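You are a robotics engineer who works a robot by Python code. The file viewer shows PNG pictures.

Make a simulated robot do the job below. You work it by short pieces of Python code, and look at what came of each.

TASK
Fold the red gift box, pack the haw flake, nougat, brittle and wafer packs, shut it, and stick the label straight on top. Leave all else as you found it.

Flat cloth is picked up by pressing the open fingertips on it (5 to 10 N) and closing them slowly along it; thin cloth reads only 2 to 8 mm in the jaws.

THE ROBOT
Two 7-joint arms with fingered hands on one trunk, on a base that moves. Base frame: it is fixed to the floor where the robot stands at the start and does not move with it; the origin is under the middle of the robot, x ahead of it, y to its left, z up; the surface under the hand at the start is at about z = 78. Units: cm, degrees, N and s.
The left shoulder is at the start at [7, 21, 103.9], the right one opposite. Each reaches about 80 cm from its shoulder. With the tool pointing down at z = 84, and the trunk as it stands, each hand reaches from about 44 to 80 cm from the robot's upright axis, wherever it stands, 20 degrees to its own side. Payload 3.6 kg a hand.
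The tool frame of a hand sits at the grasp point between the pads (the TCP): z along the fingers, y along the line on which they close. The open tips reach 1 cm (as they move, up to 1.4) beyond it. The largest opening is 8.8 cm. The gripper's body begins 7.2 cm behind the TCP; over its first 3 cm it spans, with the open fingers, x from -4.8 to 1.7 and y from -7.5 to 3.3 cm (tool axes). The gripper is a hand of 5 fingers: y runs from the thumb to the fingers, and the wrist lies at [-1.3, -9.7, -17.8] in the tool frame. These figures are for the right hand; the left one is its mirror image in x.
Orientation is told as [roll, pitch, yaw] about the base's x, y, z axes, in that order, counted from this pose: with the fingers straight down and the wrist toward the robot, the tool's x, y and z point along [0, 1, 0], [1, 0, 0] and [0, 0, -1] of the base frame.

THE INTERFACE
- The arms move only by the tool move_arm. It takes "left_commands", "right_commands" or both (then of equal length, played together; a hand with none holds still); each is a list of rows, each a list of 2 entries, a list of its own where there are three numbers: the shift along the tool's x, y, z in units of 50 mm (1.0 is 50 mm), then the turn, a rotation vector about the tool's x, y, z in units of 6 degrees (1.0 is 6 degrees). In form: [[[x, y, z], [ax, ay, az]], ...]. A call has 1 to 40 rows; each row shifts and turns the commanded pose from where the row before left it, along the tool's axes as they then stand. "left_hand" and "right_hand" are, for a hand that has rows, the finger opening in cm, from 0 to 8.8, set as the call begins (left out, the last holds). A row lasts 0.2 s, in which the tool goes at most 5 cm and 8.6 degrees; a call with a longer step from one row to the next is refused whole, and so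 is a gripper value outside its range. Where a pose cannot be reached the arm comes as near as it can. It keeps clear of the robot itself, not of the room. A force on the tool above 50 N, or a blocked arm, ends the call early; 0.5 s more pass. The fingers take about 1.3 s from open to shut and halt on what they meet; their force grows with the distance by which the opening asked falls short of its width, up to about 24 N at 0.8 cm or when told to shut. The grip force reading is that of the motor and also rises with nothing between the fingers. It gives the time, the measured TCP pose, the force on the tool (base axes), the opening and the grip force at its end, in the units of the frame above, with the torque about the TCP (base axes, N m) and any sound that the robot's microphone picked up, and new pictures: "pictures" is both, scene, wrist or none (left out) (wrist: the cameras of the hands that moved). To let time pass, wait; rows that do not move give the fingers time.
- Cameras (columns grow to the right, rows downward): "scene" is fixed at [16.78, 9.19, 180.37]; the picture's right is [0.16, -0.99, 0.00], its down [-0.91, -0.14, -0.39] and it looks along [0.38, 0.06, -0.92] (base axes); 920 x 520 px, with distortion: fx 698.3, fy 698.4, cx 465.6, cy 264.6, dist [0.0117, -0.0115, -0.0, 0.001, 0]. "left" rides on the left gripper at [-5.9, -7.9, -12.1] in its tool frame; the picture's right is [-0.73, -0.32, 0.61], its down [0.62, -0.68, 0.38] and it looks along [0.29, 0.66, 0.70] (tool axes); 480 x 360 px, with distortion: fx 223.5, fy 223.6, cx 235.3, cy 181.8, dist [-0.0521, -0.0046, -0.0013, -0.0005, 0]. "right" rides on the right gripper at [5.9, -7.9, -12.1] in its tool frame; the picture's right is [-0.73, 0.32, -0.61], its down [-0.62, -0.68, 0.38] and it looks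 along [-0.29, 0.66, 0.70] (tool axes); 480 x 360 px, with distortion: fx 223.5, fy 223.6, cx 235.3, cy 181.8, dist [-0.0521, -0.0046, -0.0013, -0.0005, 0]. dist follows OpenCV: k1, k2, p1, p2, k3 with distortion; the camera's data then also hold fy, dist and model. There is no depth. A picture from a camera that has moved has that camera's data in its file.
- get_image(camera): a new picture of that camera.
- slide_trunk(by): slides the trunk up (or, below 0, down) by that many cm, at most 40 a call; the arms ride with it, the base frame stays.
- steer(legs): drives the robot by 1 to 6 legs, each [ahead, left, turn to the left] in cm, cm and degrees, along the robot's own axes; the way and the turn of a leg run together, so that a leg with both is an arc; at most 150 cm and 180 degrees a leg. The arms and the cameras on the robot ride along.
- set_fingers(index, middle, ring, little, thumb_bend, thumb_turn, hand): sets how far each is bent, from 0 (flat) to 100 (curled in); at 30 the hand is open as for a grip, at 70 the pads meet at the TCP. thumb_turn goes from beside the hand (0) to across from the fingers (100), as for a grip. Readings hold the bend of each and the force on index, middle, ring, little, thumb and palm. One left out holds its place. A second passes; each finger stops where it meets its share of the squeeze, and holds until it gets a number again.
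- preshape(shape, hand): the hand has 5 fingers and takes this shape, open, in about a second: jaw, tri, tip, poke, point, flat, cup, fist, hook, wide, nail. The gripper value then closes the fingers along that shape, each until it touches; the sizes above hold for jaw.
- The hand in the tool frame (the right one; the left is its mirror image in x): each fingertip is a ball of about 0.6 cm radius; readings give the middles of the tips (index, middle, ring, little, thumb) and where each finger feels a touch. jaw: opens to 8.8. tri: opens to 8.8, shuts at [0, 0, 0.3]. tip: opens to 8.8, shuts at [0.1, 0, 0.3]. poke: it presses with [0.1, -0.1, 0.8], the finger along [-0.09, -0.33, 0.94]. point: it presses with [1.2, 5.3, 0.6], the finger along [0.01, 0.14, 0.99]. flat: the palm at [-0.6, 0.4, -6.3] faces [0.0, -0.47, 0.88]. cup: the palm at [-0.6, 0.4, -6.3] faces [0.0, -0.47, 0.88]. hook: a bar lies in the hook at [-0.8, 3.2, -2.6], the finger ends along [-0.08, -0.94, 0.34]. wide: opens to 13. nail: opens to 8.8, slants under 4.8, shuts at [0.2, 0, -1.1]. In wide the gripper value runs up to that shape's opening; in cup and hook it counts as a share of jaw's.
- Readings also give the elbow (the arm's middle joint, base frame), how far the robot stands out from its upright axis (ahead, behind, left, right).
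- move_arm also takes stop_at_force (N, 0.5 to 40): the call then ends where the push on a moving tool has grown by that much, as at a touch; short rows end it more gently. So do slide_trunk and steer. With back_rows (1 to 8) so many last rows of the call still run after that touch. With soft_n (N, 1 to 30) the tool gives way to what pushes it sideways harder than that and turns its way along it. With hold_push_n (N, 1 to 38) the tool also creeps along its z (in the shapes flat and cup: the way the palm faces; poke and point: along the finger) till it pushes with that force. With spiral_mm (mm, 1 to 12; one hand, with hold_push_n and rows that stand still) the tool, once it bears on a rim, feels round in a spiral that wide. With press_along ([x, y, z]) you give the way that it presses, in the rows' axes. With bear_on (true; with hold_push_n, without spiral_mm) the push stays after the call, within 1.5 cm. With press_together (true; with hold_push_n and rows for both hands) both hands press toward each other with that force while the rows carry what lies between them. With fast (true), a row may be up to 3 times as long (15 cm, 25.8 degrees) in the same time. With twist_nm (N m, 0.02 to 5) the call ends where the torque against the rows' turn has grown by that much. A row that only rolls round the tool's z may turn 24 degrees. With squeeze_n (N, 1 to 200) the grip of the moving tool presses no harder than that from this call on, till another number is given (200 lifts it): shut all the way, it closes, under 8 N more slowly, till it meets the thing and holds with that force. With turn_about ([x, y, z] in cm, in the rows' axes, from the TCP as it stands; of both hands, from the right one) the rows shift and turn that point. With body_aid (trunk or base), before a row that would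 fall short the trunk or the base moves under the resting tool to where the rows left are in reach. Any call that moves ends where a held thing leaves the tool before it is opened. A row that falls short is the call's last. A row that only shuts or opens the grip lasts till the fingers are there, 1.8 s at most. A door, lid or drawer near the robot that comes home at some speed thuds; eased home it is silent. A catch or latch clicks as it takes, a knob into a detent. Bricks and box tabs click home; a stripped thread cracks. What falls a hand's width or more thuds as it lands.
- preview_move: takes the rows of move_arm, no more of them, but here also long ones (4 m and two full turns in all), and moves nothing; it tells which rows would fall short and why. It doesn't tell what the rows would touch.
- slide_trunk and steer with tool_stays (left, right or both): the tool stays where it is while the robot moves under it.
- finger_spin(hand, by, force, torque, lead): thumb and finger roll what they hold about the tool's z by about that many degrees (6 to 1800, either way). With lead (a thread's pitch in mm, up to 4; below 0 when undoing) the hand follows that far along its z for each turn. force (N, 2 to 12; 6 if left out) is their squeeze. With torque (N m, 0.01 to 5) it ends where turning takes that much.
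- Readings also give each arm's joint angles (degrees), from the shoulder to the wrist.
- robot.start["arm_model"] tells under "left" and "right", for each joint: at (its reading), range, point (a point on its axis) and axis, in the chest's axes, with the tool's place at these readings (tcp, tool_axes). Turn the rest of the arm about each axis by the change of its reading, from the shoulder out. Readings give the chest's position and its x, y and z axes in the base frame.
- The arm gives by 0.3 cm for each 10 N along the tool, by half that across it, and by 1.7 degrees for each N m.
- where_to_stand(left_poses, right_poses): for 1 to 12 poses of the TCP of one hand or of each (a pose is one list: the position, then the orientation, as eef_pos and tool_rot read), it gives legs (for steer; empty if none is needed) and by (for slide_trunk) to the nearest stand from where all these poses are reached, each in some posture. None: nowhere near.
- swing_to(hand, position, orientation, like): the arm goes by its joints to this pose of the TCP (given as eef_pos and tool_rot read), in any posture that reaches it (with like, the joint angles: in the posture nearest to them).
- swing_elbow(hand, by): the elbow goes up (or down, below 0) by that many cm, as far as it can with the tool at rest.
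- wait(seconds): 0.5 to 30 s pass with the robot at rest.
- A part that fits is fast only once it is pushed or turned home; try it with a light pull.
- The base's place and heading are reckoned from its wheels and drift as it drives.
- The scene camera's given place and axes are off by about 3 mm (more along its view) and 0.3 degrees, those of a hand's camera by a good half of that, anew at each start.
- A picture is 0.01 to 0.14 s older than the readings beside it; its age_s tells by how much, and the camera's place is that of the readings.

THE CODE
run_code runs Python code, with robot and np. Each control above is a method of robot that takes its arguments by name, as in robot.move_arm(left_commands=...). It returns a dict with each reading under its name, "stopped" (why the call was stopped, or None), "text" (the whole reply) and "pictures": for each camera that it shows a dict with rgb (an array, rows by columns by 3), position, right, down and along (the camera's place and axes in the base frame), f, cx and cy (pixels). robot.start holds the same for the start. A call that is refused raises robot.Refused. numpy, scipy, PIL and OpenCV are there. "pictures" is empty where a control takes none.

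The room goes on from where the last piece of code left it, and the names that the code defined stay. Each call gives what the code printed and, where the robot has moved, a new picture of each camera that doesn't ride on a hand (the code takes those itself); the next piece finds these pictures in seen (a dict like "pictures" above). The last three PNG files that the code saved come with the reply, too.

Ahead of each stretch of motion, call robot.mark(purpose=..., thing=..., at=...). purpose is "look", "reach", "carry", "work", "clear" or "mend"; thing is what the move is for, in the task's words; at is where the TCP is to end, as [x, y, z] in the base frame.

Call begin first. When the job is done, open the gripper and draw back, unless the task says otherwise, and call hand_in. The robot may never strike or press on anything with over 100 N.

Request:
begin()

```text
The code runs in /workdir/runs/start0.
time: 0.0
left_eef_pos: [30.76, 47.71, 94.03]
left_tool_rot: [-0.1, 0.2, 0.0]
left_contact_force: [-0.4, 0.4, 0.1]
left_torque: [-0.01, 0.02, -0.01]
left_grip_width: 8.76
left_gripper_force: 0.0
left_shape: jaw
left_bend: [30.0, 30.0, 30.0, 30.0, 30.0, 97.0]
left_finger forces: [0.0, 0.0, 0.0, 0.0, 0.1, 0.1]
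left_fingertips: [[-0.51, 4.99, 0.17], [0.89, 4.94, 0.32], [2.36, 5.04, 0.07], [3.52, 4.83, -1.59], [0.02, -5.04, 0.1]]
left_joint angles: [65.4, 129.0, -62.0, 126.4, 106.4, -50.6, 1.1]
left_elbow: [-8.21, 46.44, 112.45]
right_eef_pos: [46.91, 6.4, 94.92]
right_tool_rot: [0.0, 0.1, 0.0]
right_contact_force: [0.6, 0.0, -0.2]
right_torque: [0.0, -0.02, -0.03]
right_grip_width: 8.79
right_gripper_force: 0.1
right_shape: jaw
right_bend: [30.0, 30.0, 30.0, 30.0, 30.0, 97.0]
right_finger forces: [0.0, 0.1, 0.0, 0.0, 0.1, 0.0]
right_fingertips: [[0.51, 4.82, 0.27], [-0.91, 4.95, 0.3], [-2.29, 4.97, 0.0], [-3.6, 4.81, -1.73], [0.04, -5.0, 0.1]]
right_joint angles: [117.1, 10.4, -100.7, 105.7, -103.0, 80.8, -82.7]
right_elbow: [34.63, -23.79, 117.34]
trunk travel left (down, up): [-57.5, 36.5]
robot x, y, heading: [-0.09, 0.32, 0.2]
stands out: [53.3, 26.7, 55.1, 29.3]
chest position: [0.14, 0.25, 103.9]
chest axes: [[1.0, 0.0, -0.0015], [0.0, 1.0, -0.0017], [0.0015, 0.0017, 1.0]]
at 0 s; pictures: scene
```

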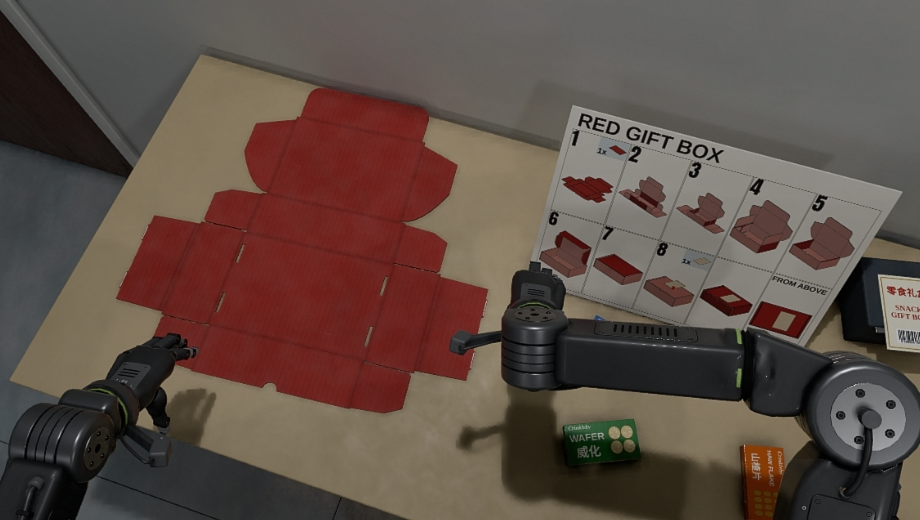

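```python
import numpy as np, cv2, json
from PIL import Image
print(robot.start.keys())
print(robot.start['arm_model'])
s=robot.start['pictures']['scene']
print({k:v for k,v in s.items() if k!='rgb'})
im=Image.fromarray(s['rgb'])
im.crop((520,90,920,360)).resize((1600,1080),Image.LANCZOS).save('a.png')
l=robot.get_image(camera='left'); r=robot.get_image(camera='right')
print(l.keys())
L=l['pictures']['left'];R=r['pictures']['right']
Image.fromarray(np.hstack([L['rgb'],R['rgb']])).resize((1920,720),Image.LANCZOS).save('b.png')
im.crop((90,60,520,440)).resize((1505,1330),Image.LANCZOS).save('c.png')
```

```text
dict_keys(['stopped', 'text', 'time', 'left_eef_pos', 'left_tool_rot', 'left_contact_force', 'left_torque', 'left_grip_width', 'left_gripper_force', 'left_shape', 'left_bend', 'left_finger forces', 'left_fingertips', 'left_joint angles', 'left_elbow', 'right_eef_pos', 'right_tool_rot', 'right_contact_force', 'right_torque', 'right_grip_width', 'right_gripper_force', 'right_shape', 'right_bend', 'right_finger forces', 'right_fingertips', 'right_joint angles', 'right_elbow', 'trunk travel left (down, up)', 'robot x, y, heading', 'stands out', 'chest position', 'chest axes', 'pictures', 'arm_model'])
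{'left': {'at': [65.41, 128.97, -62.02, 126.4, 106.45, -50.57, 1.06], 'range': [[-66.0, 170.0], [-23.0, 147.0], [-147.0, 147.0], [2.0, 144.0], [-164.0, 164.0], [-81.0, 81.0], [-172.0, 172.0]], 'point': [[6.84, 14.06, 0.05], [6.84, 20.85, 0.06], [1.57, 28.0, 2.47], [-8.33, 46.3, 8.52], [1.05, 48.95, 9.0], [20.84, 48.67, 8.2], [24.16, 48.68, 3.82]], 'axis': [[0.0, -1.0, -0.0017], [0.4148, -0.0015, 0.9099], [0.5723, -0.777, -0.2622], [-0.0345, 0.2967, -0.9544], [-0.9991, 0.0141, 0.0405], [-0.0147, -0.9998, -0.0136], [-0.6034, -0.0019, 0.7974]], 'slides': [False, False, False, False, False, False, False], 'tcp': [30.56, 47.46, -9.56], 'tool_axes': [[0.0, 1.0, 0.0024], [1.0, 0.0, 0.002], [0.002, 0.0024, -1.0]]}, 'right': {'at': [117.08, 10.41, -100.68, 105.72, -102.95, 80.8, -82.71], 'range': [[-66.0, 170.0], [-23.0, 147.0], [-147.0, 147.0], [2.0, 144.0], [-164.0, 164.0], [-81.0, 81.0], [-172.0, 172.0]], 'point': [[6.84, -14.41, 0.0], [6.84, -21.21, -0.01], [14.89, -22.87, 4.12], [34.39, -23.96, 13.52], [37.0, -14.57, 12.84], [36.93, 4.83, 8.87], [40.25, 4.84, 4.48]], 'axis': [[0.0, -1.0, -0.0017], [0.4567, 0.0015, -0.8896], [0.875, -0.1814, 0.4488], [-0.419, 0.1807, 0.8898], [-0.0035, 0.9797, -0.2006], [-0.7909, -0.1255, -0.5989], [0.6034, 0.0021, -0.7974]], 'slides': [False, False, False, False, False, False, False], 'tcp': [46.65, 6.13, -8.89], 'tool_axes': [[-0.0001, 1.0, 0.0025], [1.0, 0.0001, 0.002], [0.002, 0.0025, -1.0]]}}
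{'position': array([ 16.78,   9.19, 180.37]), 'right': array([ 0.1574, -0.9875,  0.    ]), 'down': array([-0.9098, -0.145 , -0.3889]), 'along': array([ 0.3841,  0.0612, -0.9213]), 'f': 698.3, 'cx': 465.6, 'cy': 264.6, 'fy': 698.4, 'dist': array([ 0.0117, -0.0115, -0.    ,  0.001 ,  0.    ]), 'model': 'radial', 'age_s': 0.05}
dict_keys(['stopped', 'text', 'taken', 'pictures'])
at 0 s; pictures: a.png, b.png, c.png
```

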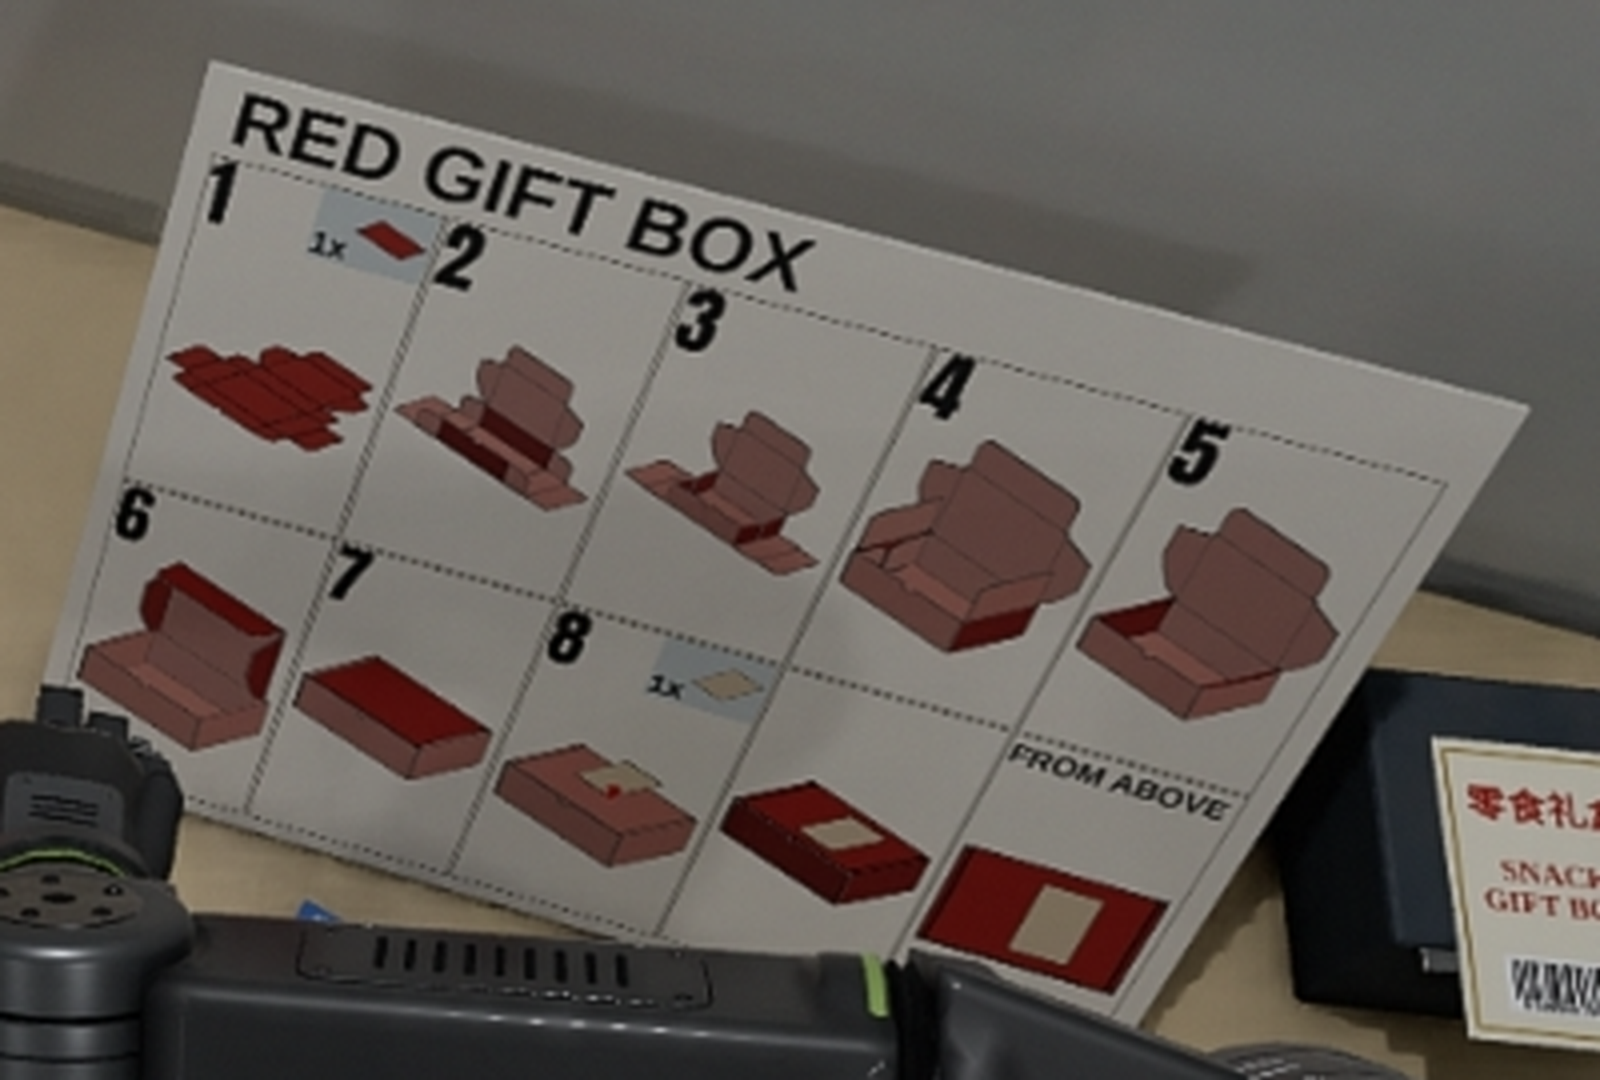

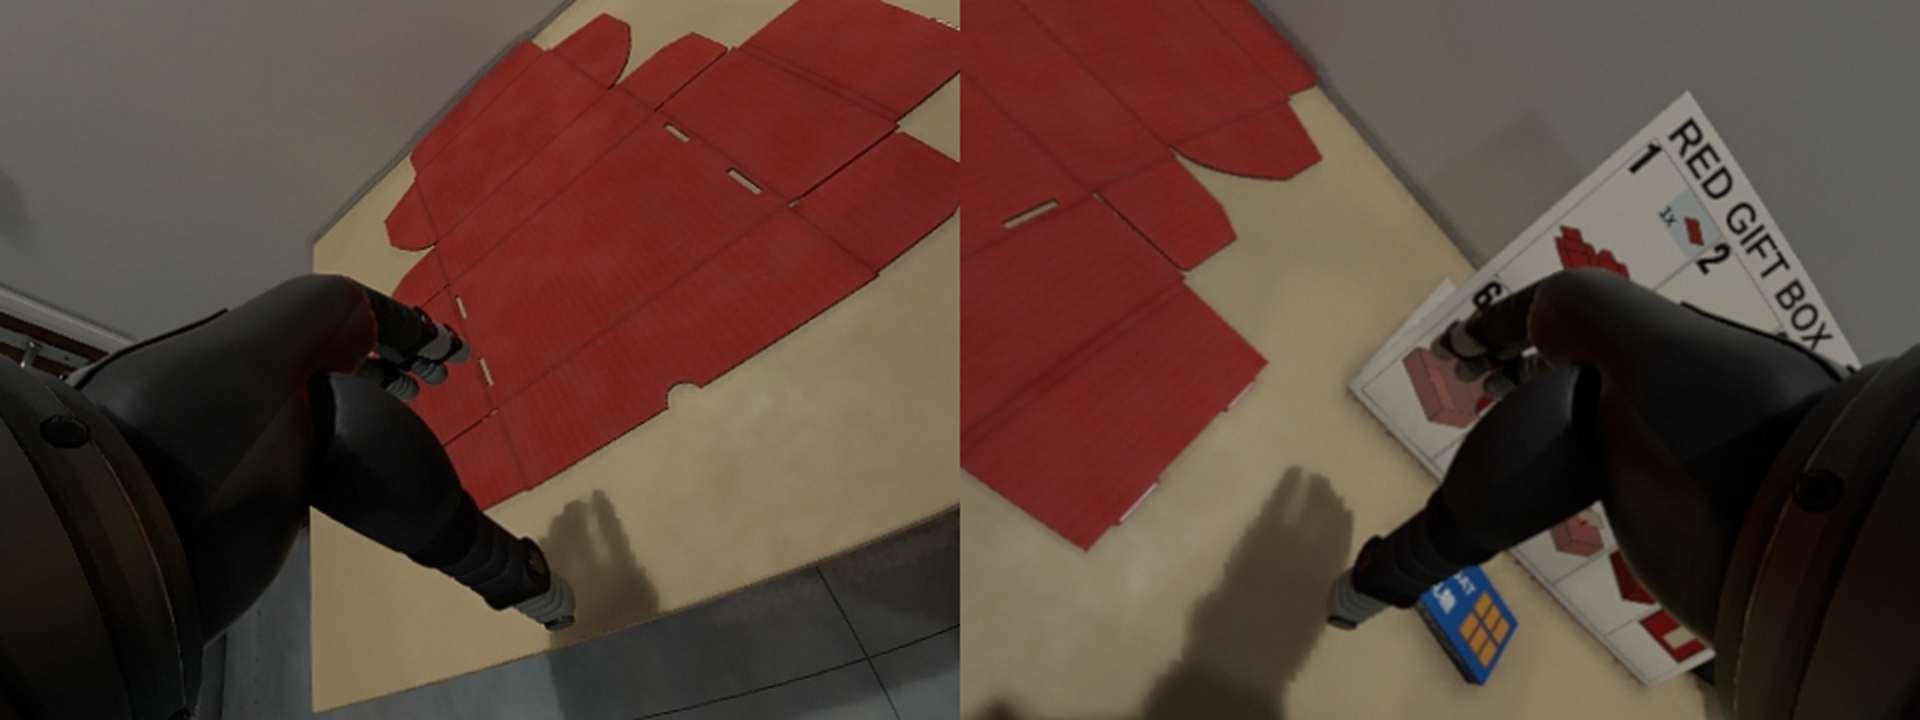

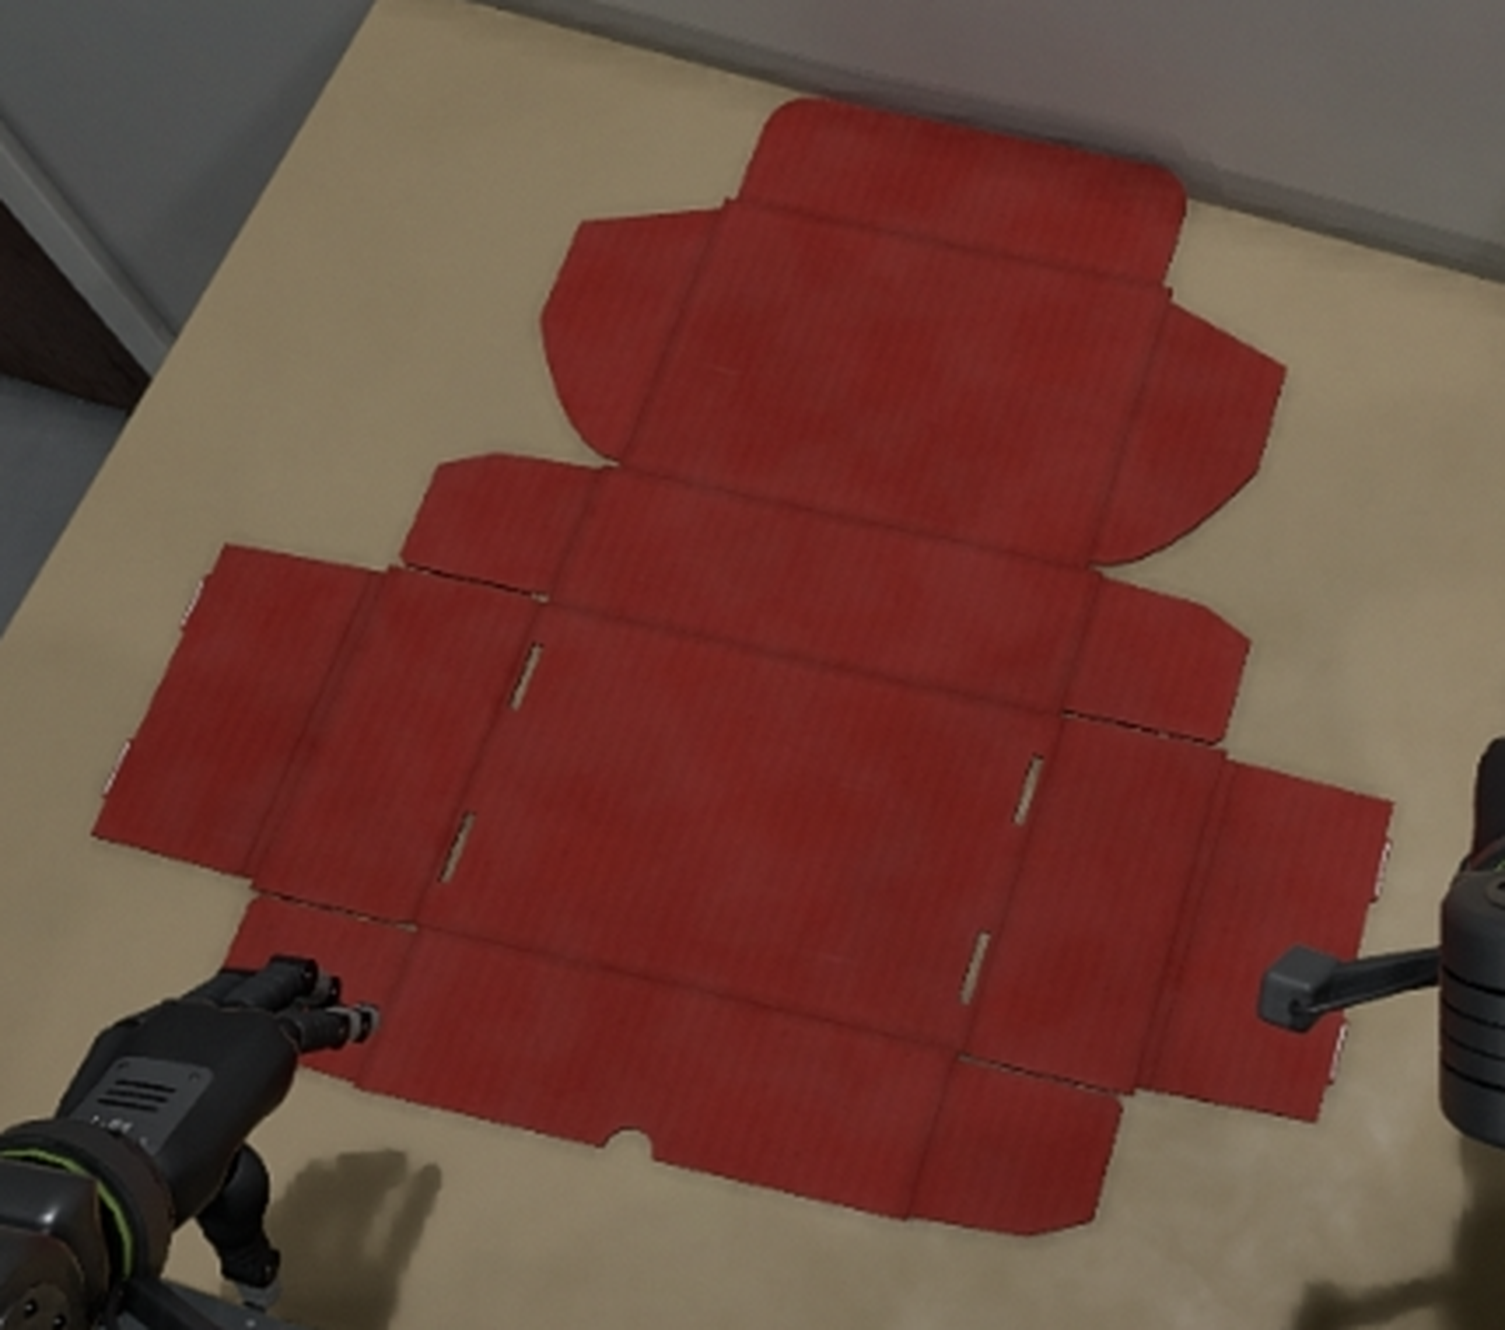

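```python
from scipy.spatial.transform import Rotation as Rot
def camK(c): return np.array([[c['f'],0,c['cx']],[0,c.get('fy',c['f']),c['cy']],[0,0,1.]])
def camR(c): return np.array([c['right'],c['down'],c['along']],float)
def proj(c,P):
    P=np.asarray(P,float).reshape(-1,3); Q=(P-np.array(c['position']))@camR(c).T
    x=Q[:,0]/Q[:,2]; y=Q[:,1]/Q[:,2]; k1,k2,p1,p2,k3=c['dist']; r2=x*x+y*y
    d=1+k1*r2+k2*r2*r2+k3*r2**3
    xd=x*d+2*p1*x*y+p2*(r2+2*x*x); yd=y*d+p1*(r2+2*y*y)+2*p2*x*y
    uv=np.stack([c['f']*xd+c['cx'],c.get('fy',c['f'])*yd+c['cy']],1)
    uv[(Q[:,2]<=0)|(r2>2.6)]=-1e4
    return uv
def ray(c,uv):
    uv=np.asarray(uv,float).reshape(-1,1,2)
    n=cv2.undistortPointsIter(uv,camK(c),np.array(c['dist'],float),None,None,(cv2.TERM_CRITERIA_COUNT,50,0)).reshape(-1,2)
    d=np.c_[n,np.ones(len(n))]@camR(c); return d/np.linalg.norm(d,axis=1)[:,None]
def onz(c,uv,z):
    d=ray(c,uv); p=np.array(c['position']); t=(z-p[2])/d[:,2]; return p+d*t[:,None]
def tri(obs):
    A=np.zeros((3,3));b=np.zeros(3)
    for c,uv in obs:
        d=ray(c,uv)[0]; M=np.eye(3)-np.outer(d,d); A+=M; b+=M@np.array(c['position'])
    p=np.linalg.solve(A,b)
    return p,[float(np.linalg.norm(np.cross(p-np.array(c['position']),ray(c,uv)[0]))) for c,uv in obs]
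def topview(c,z,x0,x1,y0,y1,s=15,grid=5):
    xs=x1-np.arange(int((x1-x0)*s))/s; ys=y1-np.arange(int((y1-y0)*s))/s
    X,Y=np.meshgrid(xs,ys,indexing='ij'); uv=proj(c,np.stack([X,Y,np.full_like(X,z)],-1)).reshape(X.shape+(2,)).astype(np.float32)
    o=cv2.remap(c['rgb'],uv[...,0],uv[...,1],cv2.INTER_CUBIC).copy()
    if grid:
        ov=o.copy()
        for x in range(int(np.ceil(x0/grid))*grid,int(x1)+1,grid):
            r=int(round((x1-x)*s)); cv2.line(ov,(0,r),(o.shape[1],r),(0,255,255),1); cv2.putText(o,str(x),(2,r-2),0,0.5,(255,255,0),1);cv2.putText(ov,str(x),(2,r-2),0,0.5,(255,255,0),1)
        for y in range(int(np.ceil(y0/grid))*grid,int(y1)+1,grid):
            q=int(round((y1-y)*s)); cv2.line(ov,(q,0),(q,o.shape[0]),(0,255,255),1); cv2.putText(o,str(y),(q+2,14),0,0.5,(255,255,0),1);cv2.putText(ov,str(y),(q+2,14),0,0.5,(255,255,0),1)
        o=cv2.addWeighted(o,0.75,ov,0.25,0)
    return o
def save(n,a): Image.fromarray(a).save(n)
S0=s;L0=L;R0=R
save('a.png',topview(S0,78,15,100,-65,80,s=12))
save('b.png',topview(L0,78,20,95,5,75,s=14))
save('c.png',topview(R0,78,25,95,-25,45,s=14))
print({k:v for k,v in L.items() if k!='rgb'})
```

```text
{'position': array([ 22.89,  41.86, 106.32]), 'right': array([-0.3226, -0.7269, -0.6064]), 'down': array([-0.6809,  0.6231, -0.3847]), 'along': array([ 0.6574,  0.2887, -0.6959]), 'f': 223.5, 'cx': 235.3, 'cy': 181.8, 'fy': 223.6, 'dist': array([-0.0521, -0.0046, -0.0013, -0.0005,  0.    ]), 'model': 'radial', 'age_s': 0.043}
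at 0 s; pictures: a.png, b.png, c.png
```

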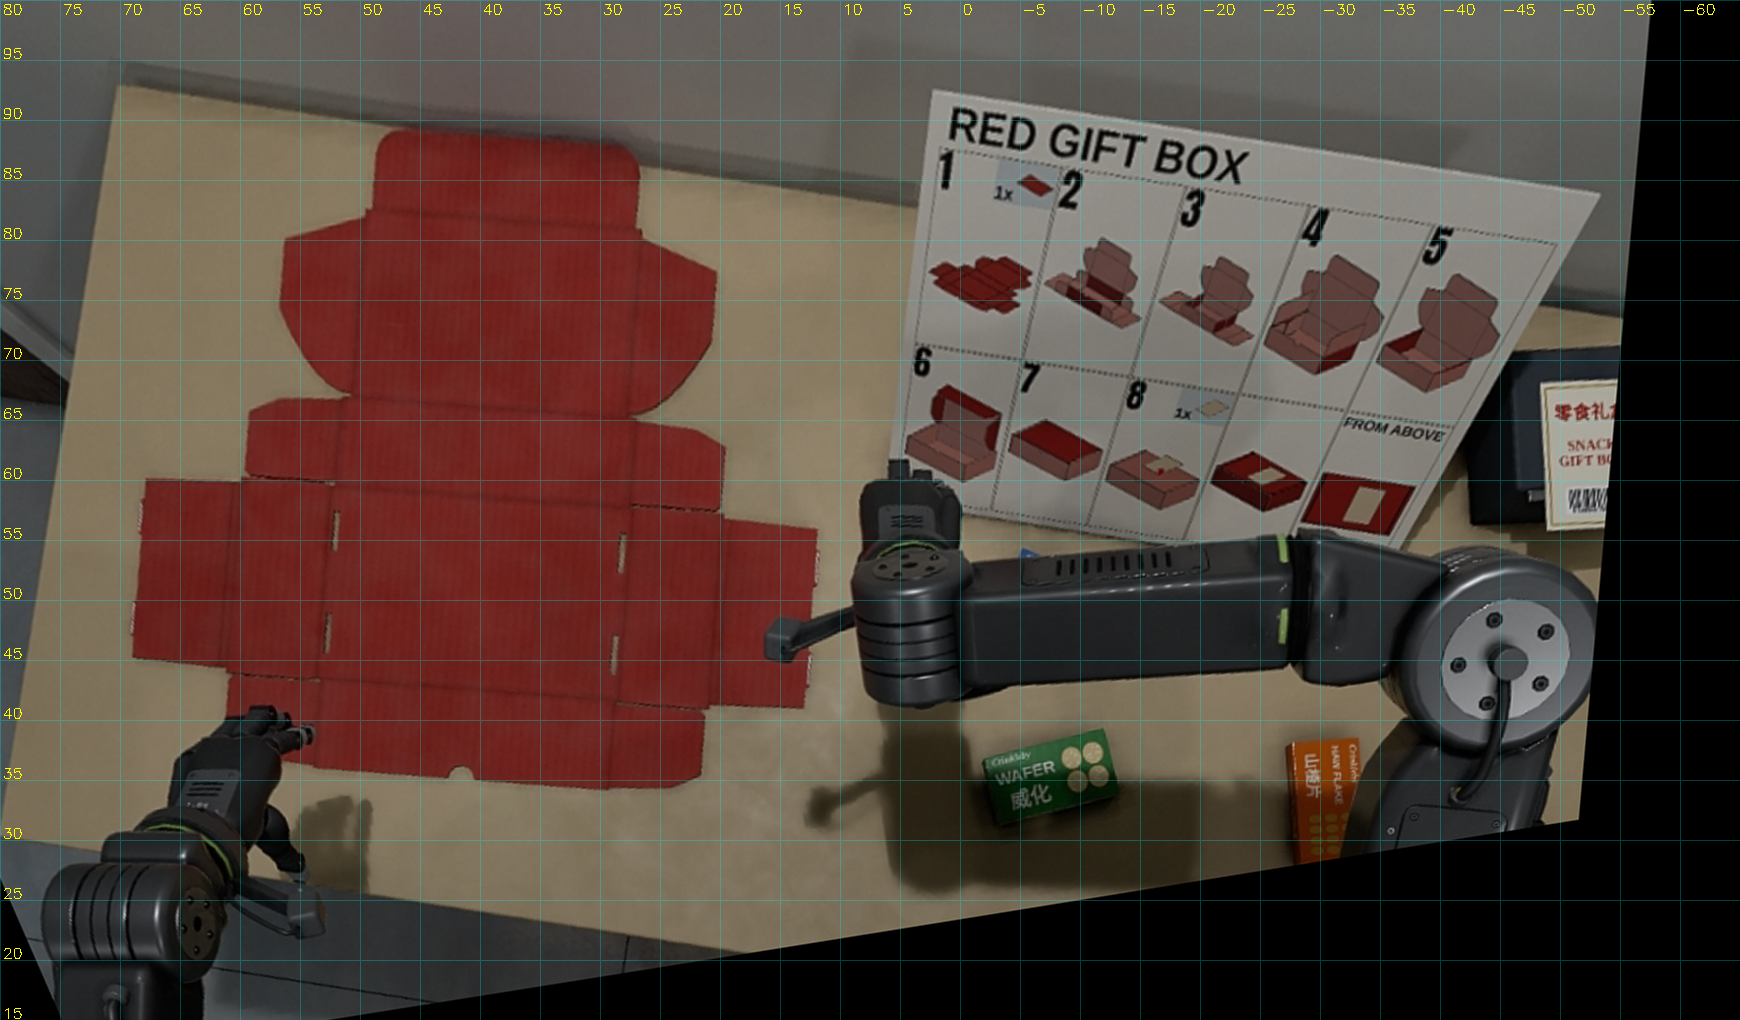

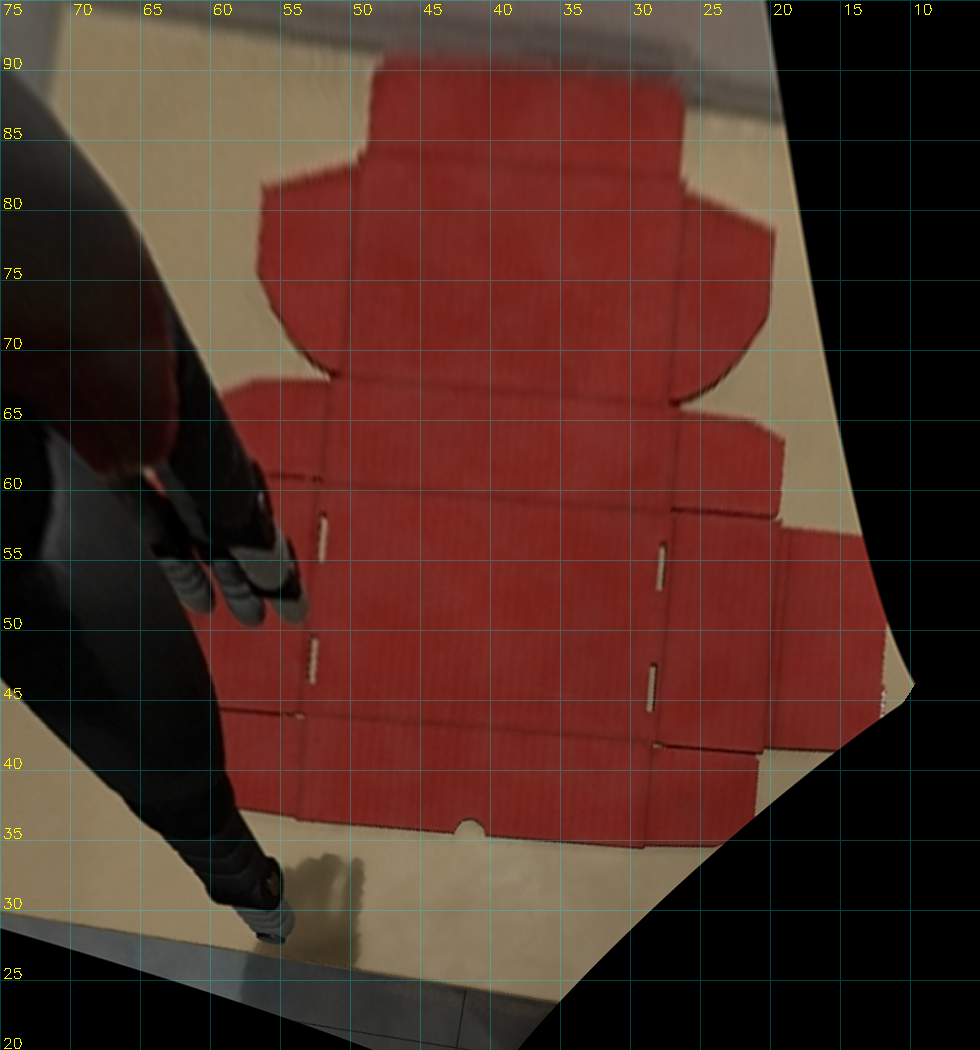

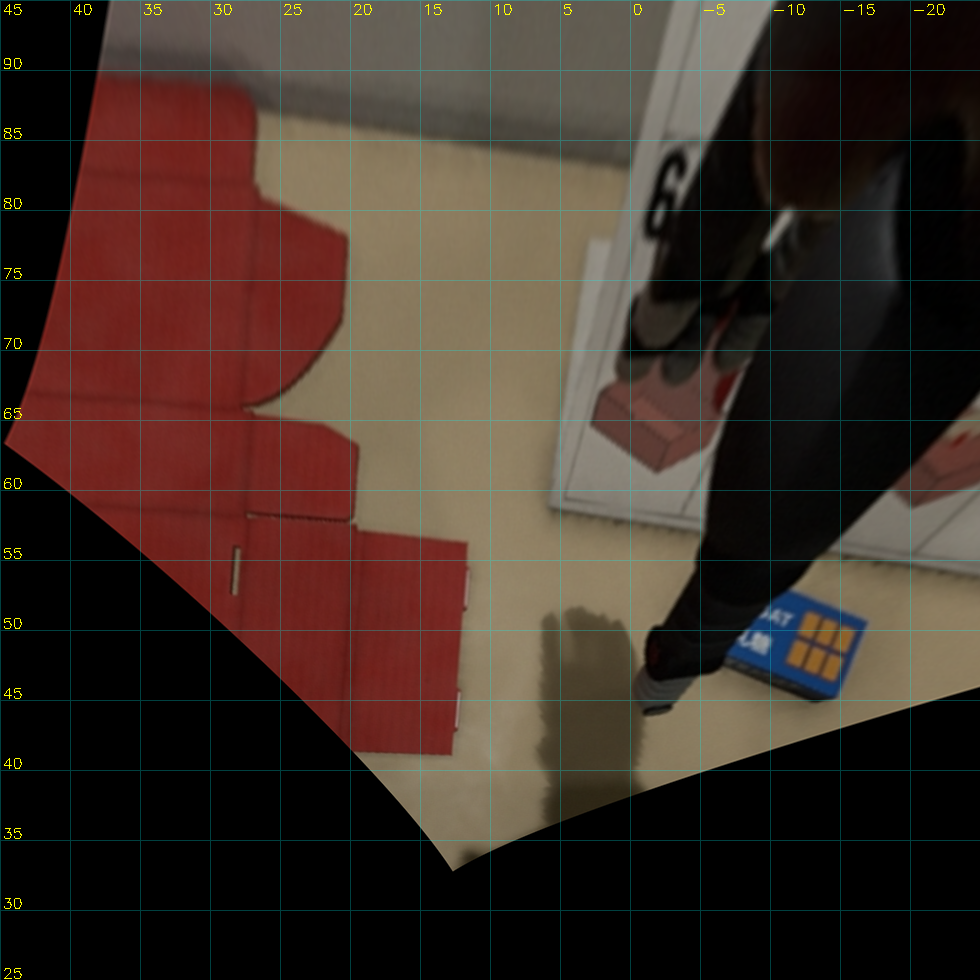

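```python
def avg(cam,n=8):
    ps=[robot.get_image(camera=cam)['pictures'][cam] for _ in range(n)]
    c=dict(ps[-1]); c['rgb']=np.mean([p['rgb'].astype(float) for p in ps],0).round().astype(np.uint8); return c
def zoom(c,box,k=5,gain=1.5,ticks=10):
    x0,y0,x1,y1=box
    a=np.clip(c['rgb'][y0:y1,x0:x1].astype(float)*gain,0,255).astype(np.uint8)
    o=cv2.resize(a,None,fx=k,fy=k,interpolation=cv2.INTER_CUBIC).copy()
    if ticks:
        for x in range(int(np.ceil(x0/ticks))*ticks,x1,ticks):
            q=int((x-x0+.5)*k); cv2.line(o,(q,0),(q,8),(0,255,255),1)
            if x%(2*ticks)==0: cv2.putText(o,str(x),(q-12,22),0,0.45,(255,255,0),1)
        for y in range(int(np.ceil(y0/ticks))*ticks,y1,ticks):
            q=int((y-y0+.5)*k); cv2.line(o,(0,q),(8,q),(0,255,255),1)
            if y%(2*ticks)==0: cv2.putText(o,str(y),(10,q+4),0,0.45,(255,255,0),1)
    return o
S0=avg('scene');L0=avg('left');R0=avg('right')
save('a.png',zoom(L0,(180,0,480,270),5))
save('b.png',zoom(R0,(0,0,220,290),5))
save('c.png',zoom(S0,(100,70,500,430),4))
```

```text
at 0 s; pictures: a.png, b.png, c.png
```

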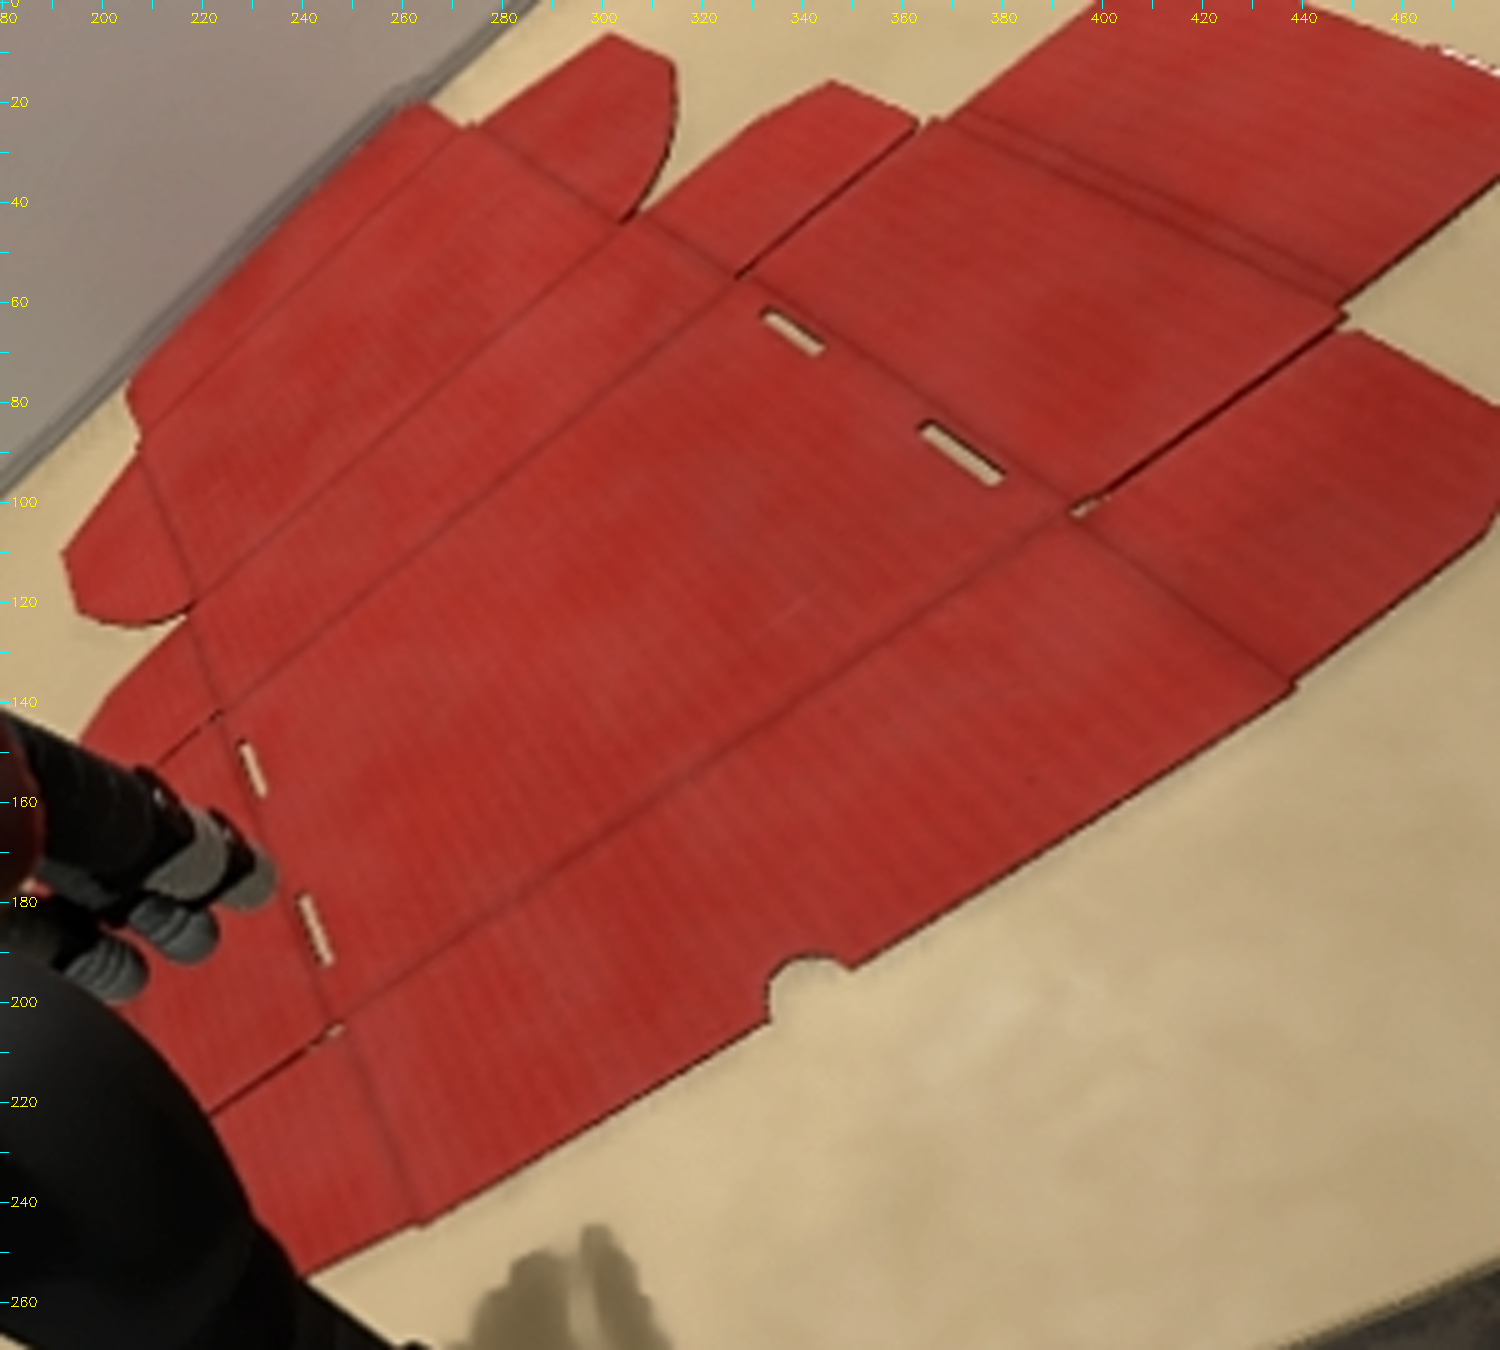

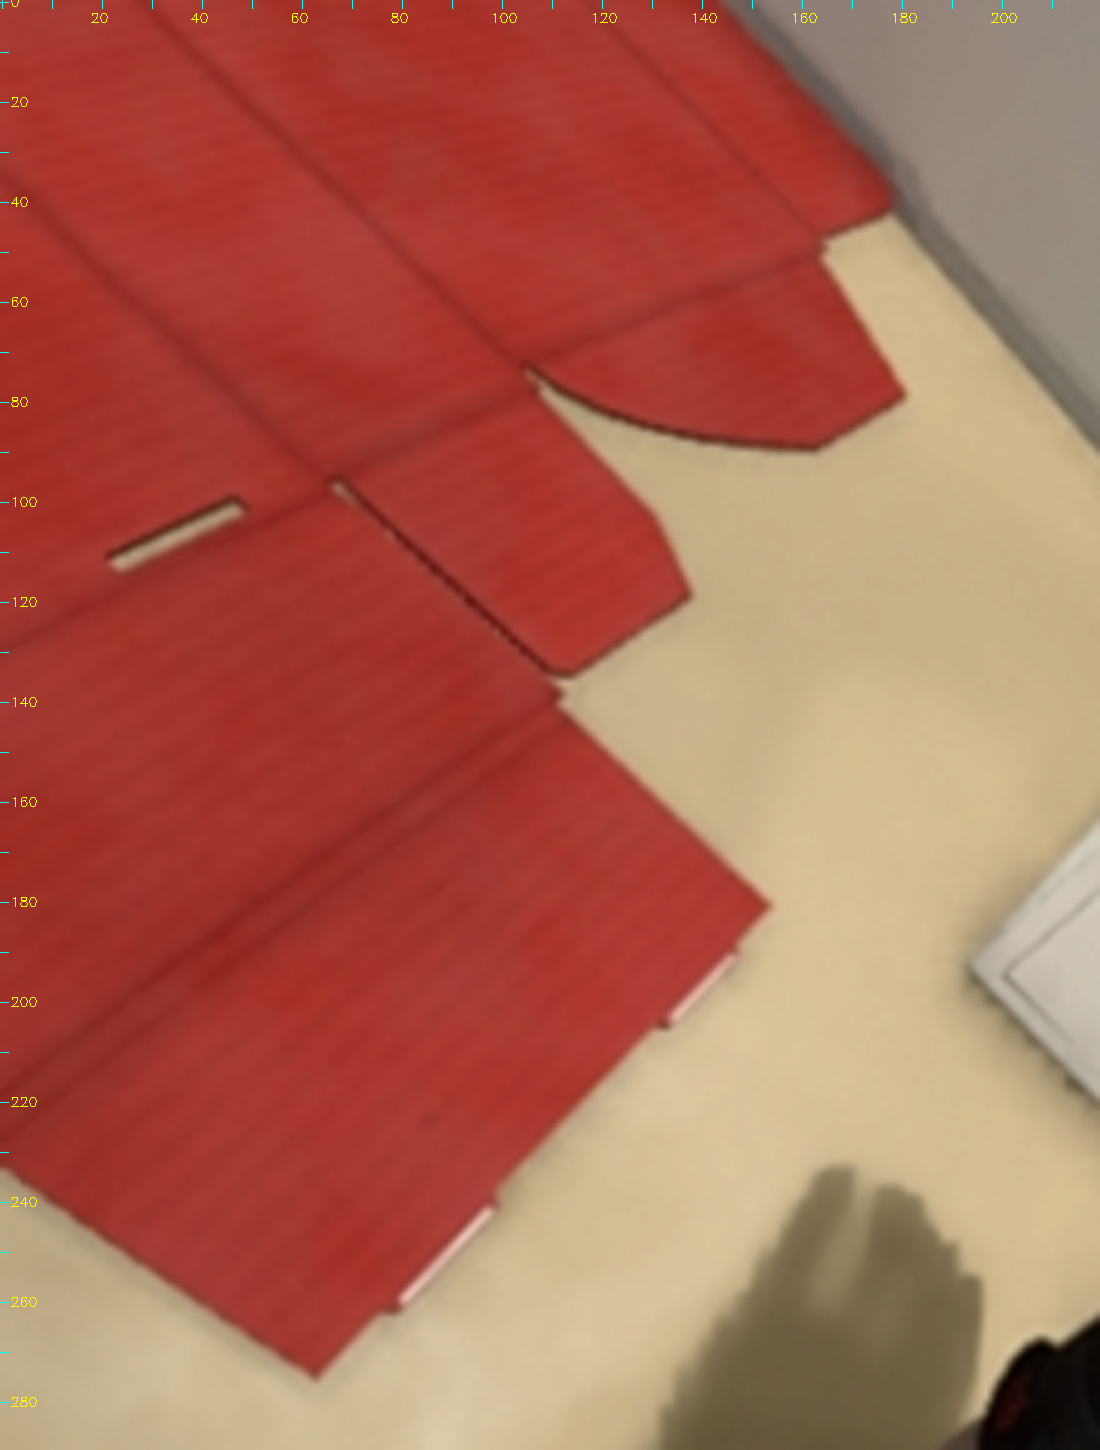

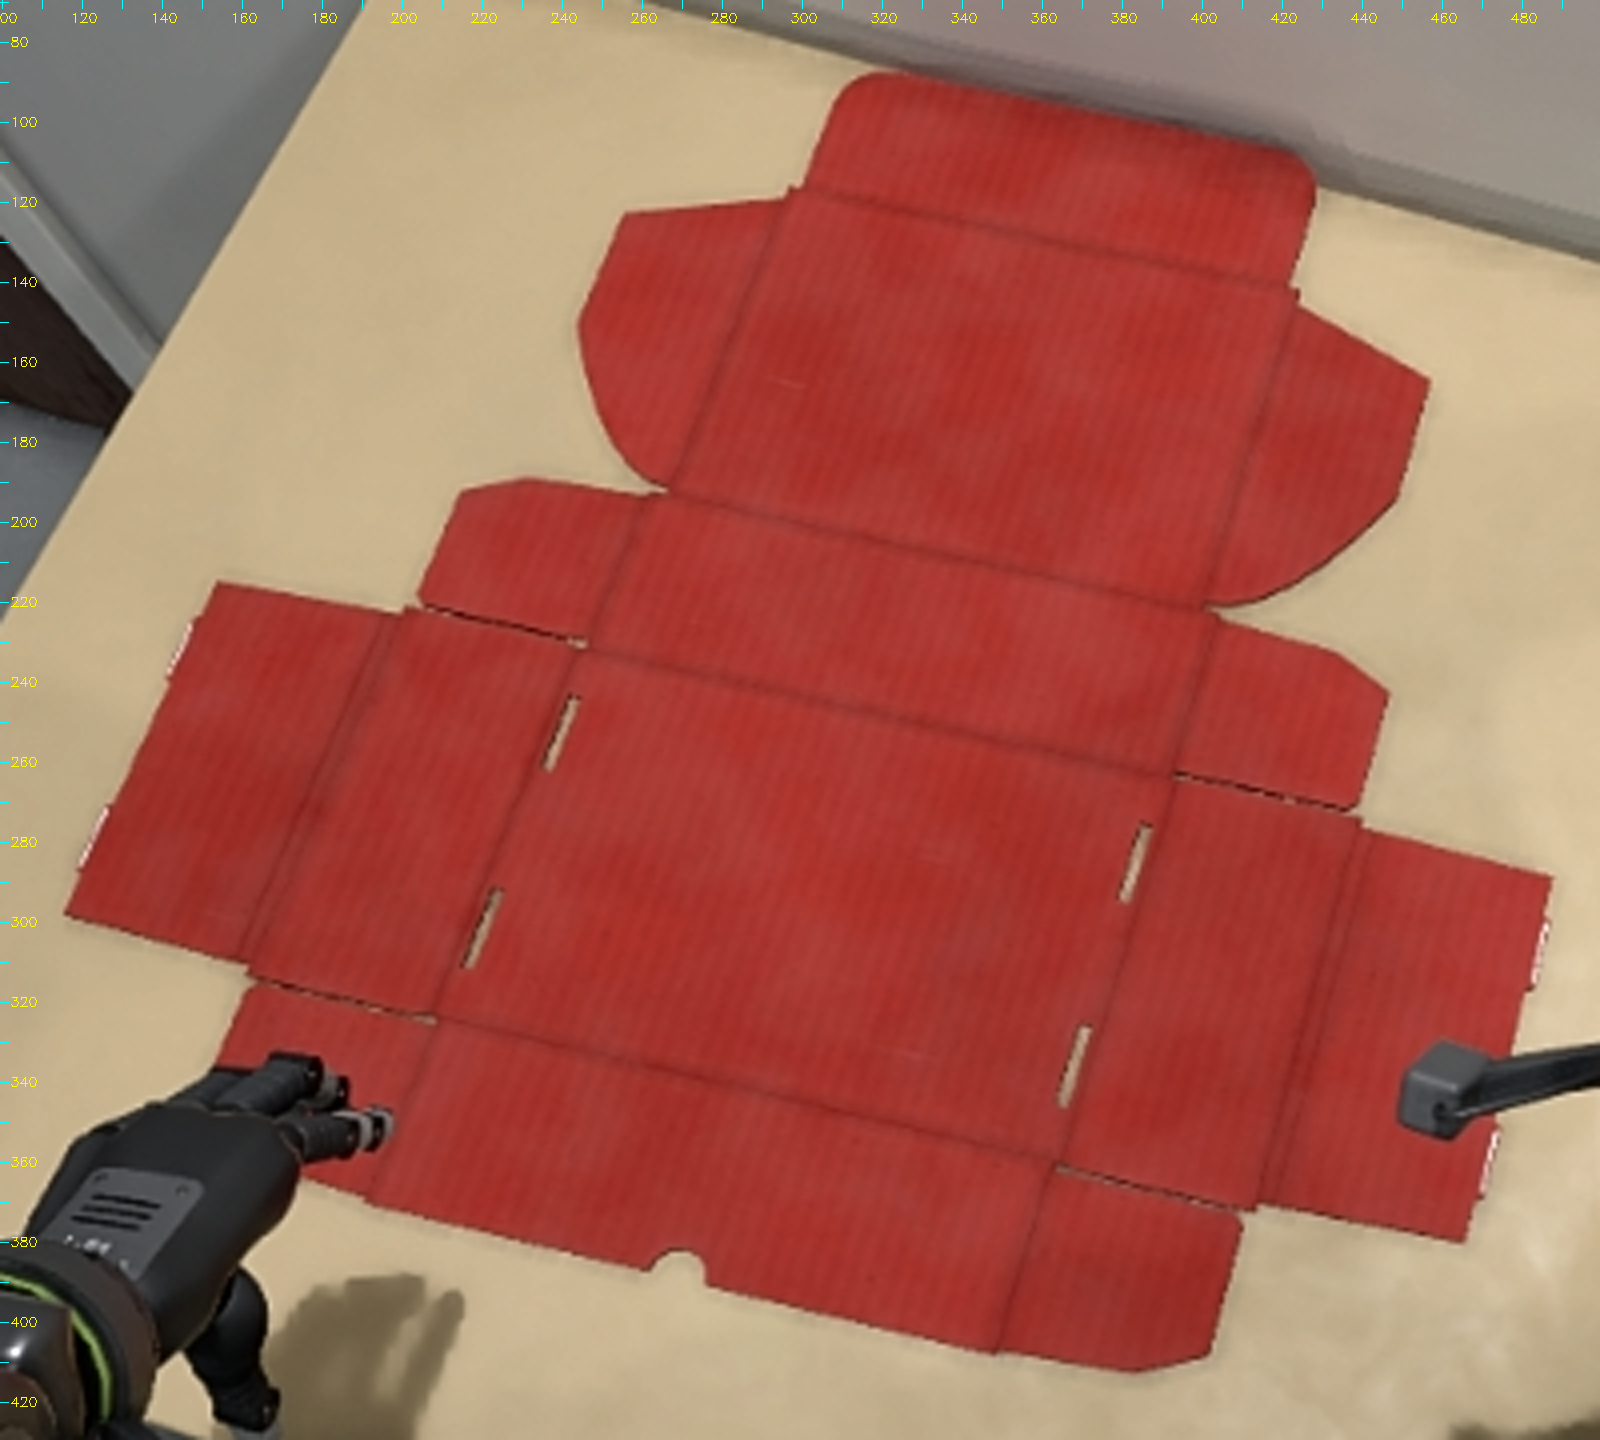

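```python
def zp(box,k,p): return (box[0]+p[0]/k-.5, box[1]+p[1]/k-.5)
zs=lambda *p: zp((100,70),4,p); zl=lambda *p: zp((180,0),5,p); zr=lambda *p: zp((0,0),5,p)
F={
'slotRB':dict(S=zs(1135,862),L=zl(793,332),R=zr(177,536)),
'slotRF':dict(S=zs(1074,1066),L=zl(962,454)),
'slotLB':dict(S=zs(561,733),L=zl(253,768)),
'slotLF':dict(S=zs(482,928),L=zl(316,931)),
'notchL':dict(S=zs(649,1271),L=zl(770,1021)),
'notchR':dict(S=zs(706,1285),L=zl(851,969)),
'frontR':dict(S=zs(997,1354),L=zl(1297,687)),
'frontL':dict(S=zs(366,1203),L=zl(423,1227)),
'innerRB':dict(S=zs(1553,877),R=zr(772,906)),
'innerRF':dict(S=zs(1466,1243),R=zr(317,1379)),
'outerRB':dict(S=zs(1362,818),L=zl(932,117),R=zr(565,692)),
'outerRF':dict(S=zs(1256,1212),L=zl(1348,315)),
'earRB':dict(S=zs(1390,693),L=zl(832,80),R=zr(693,595)),
'dustR1':dict(S=zs(1430,380),L=zl(609,32),R=zr(907,395)),
'dustR2':dict(S=zs(1397,499),L=zl(674,62),R=zr(818,449)),
'dustL1':dict(S=zs(625,213),L=zl(62,553)),
'dustL2':dict(S=zs(578,322),L=zl(77,611)),
'lidR':dict(S=zs(1299,290),L=zl(473,122),R=zr(828,247)),
'lidL':dict(S=zs(790,186),L=zl(135,447)),
'cBR':dict(S=zs(1173,778),L=zl(745,277),R=zr(335,487)),
'cFR':dict(S=zs(1058,1166),L=zl(1078,512)),
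'cFL':dict(S=zs(437,1018),L=zl(338,1025)),
'cBL':dict(S=zs(585,648),L=zl(220,715)),
}
C=dict(S=S0,L=L0,R=R0)
for n,f in F.items():
    p,e=tri([(C[k],v) for k,v in f.items()]); print(n,p.round(2),np.round(e,2), onz(S0,f['S'],78.3)[0].round(2))
```

```text
slotRB [53.9  28.04 78.44] [0.13 0.04 0.11] [53.88 28.17 78.3 ]
slotRF [45.31 28.74 78.56] [0.02 0.02] [45.36 28.78 78.3 ]
slotLB [55.42 51.63 78.98] [0.01 0.01] [55.68 51.93 78.3 ]
slotLF [47.03 52.36 78.85] [0.03 0.03] [47.2  52.62 78.3 ]
notchL [35.2  42.58 78.52] [0.06 0.06] [35.19 42.61 78.3 ]
notchR [35.   40.31 78.68] [0.06 0.06] [35.01 40.39 78.3 ]
frontR [34.22 29.22 78.49] [0.03 0.03] [34.22 29.24 78.3 ]
frontL [35.84 53.28 79.22] [0.03 0.03] [36.02 53.7  78.3 ]
innerRB [55.23 11.77 79.8 ] [0.1 0.1] [55.83 11.91 78.3 ]
innerRF [41.1  12.89 77.8 ] [0.12 0.12] [40.97 12.99 78.3 ]
outerRB [57.18 19.6  78.53] [0.18 0.09 0.17] [57.11 19.71 78.3 ]
outerRF [40.89 20.89 78.44] [0.03 0.03] [40.89 20.89 78.3 ]
earRB [62.62 19.4  78.61] [0.15 0.05 0.17] [62.63 19.52 78.3 ]
dustR1 [77.05 20.16 78.76] [0.13 0.06 0.17] [77.22 20.29 78.3 ]
dustR2 [71.32 20.57 78.66] [0.16 0.05 0.19] [71.39 20.72 78.3 ]
dustL1 [79.5  55.73 79.04] [0.04 0.04] [79.97 56.12 78.3 ]
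dustL2 [73.9  56.22 79.01] [0.04 0.04] [74.31 56.6  78.3 ]
lidR [80.56 26.36 78.72] [0.15 0.06 0.19] [80.73 26.56 78.3 ]
lidL [82.06 49.18 78.91] [0.02 0.02] [82.45 49.41 78.3 ]
cBR [57.68 27.2  78.5 ] [0.22 0.03 0.2 ] [57.62 27.41 78.3 ]
cFR [41.4  28.51 78.54] [0.01 0.01] [41.45 28.55 78.3 ]
cFL [43.22 52.99 78.99] [0.04 0.04] [43.4  53.25 78.3 ]
cBL [59.16 51.75 79.08] [0.04 0.04] [59.47 52.03 78.3 ]
at 0 s; pictures: none, as the robot has not moved
```

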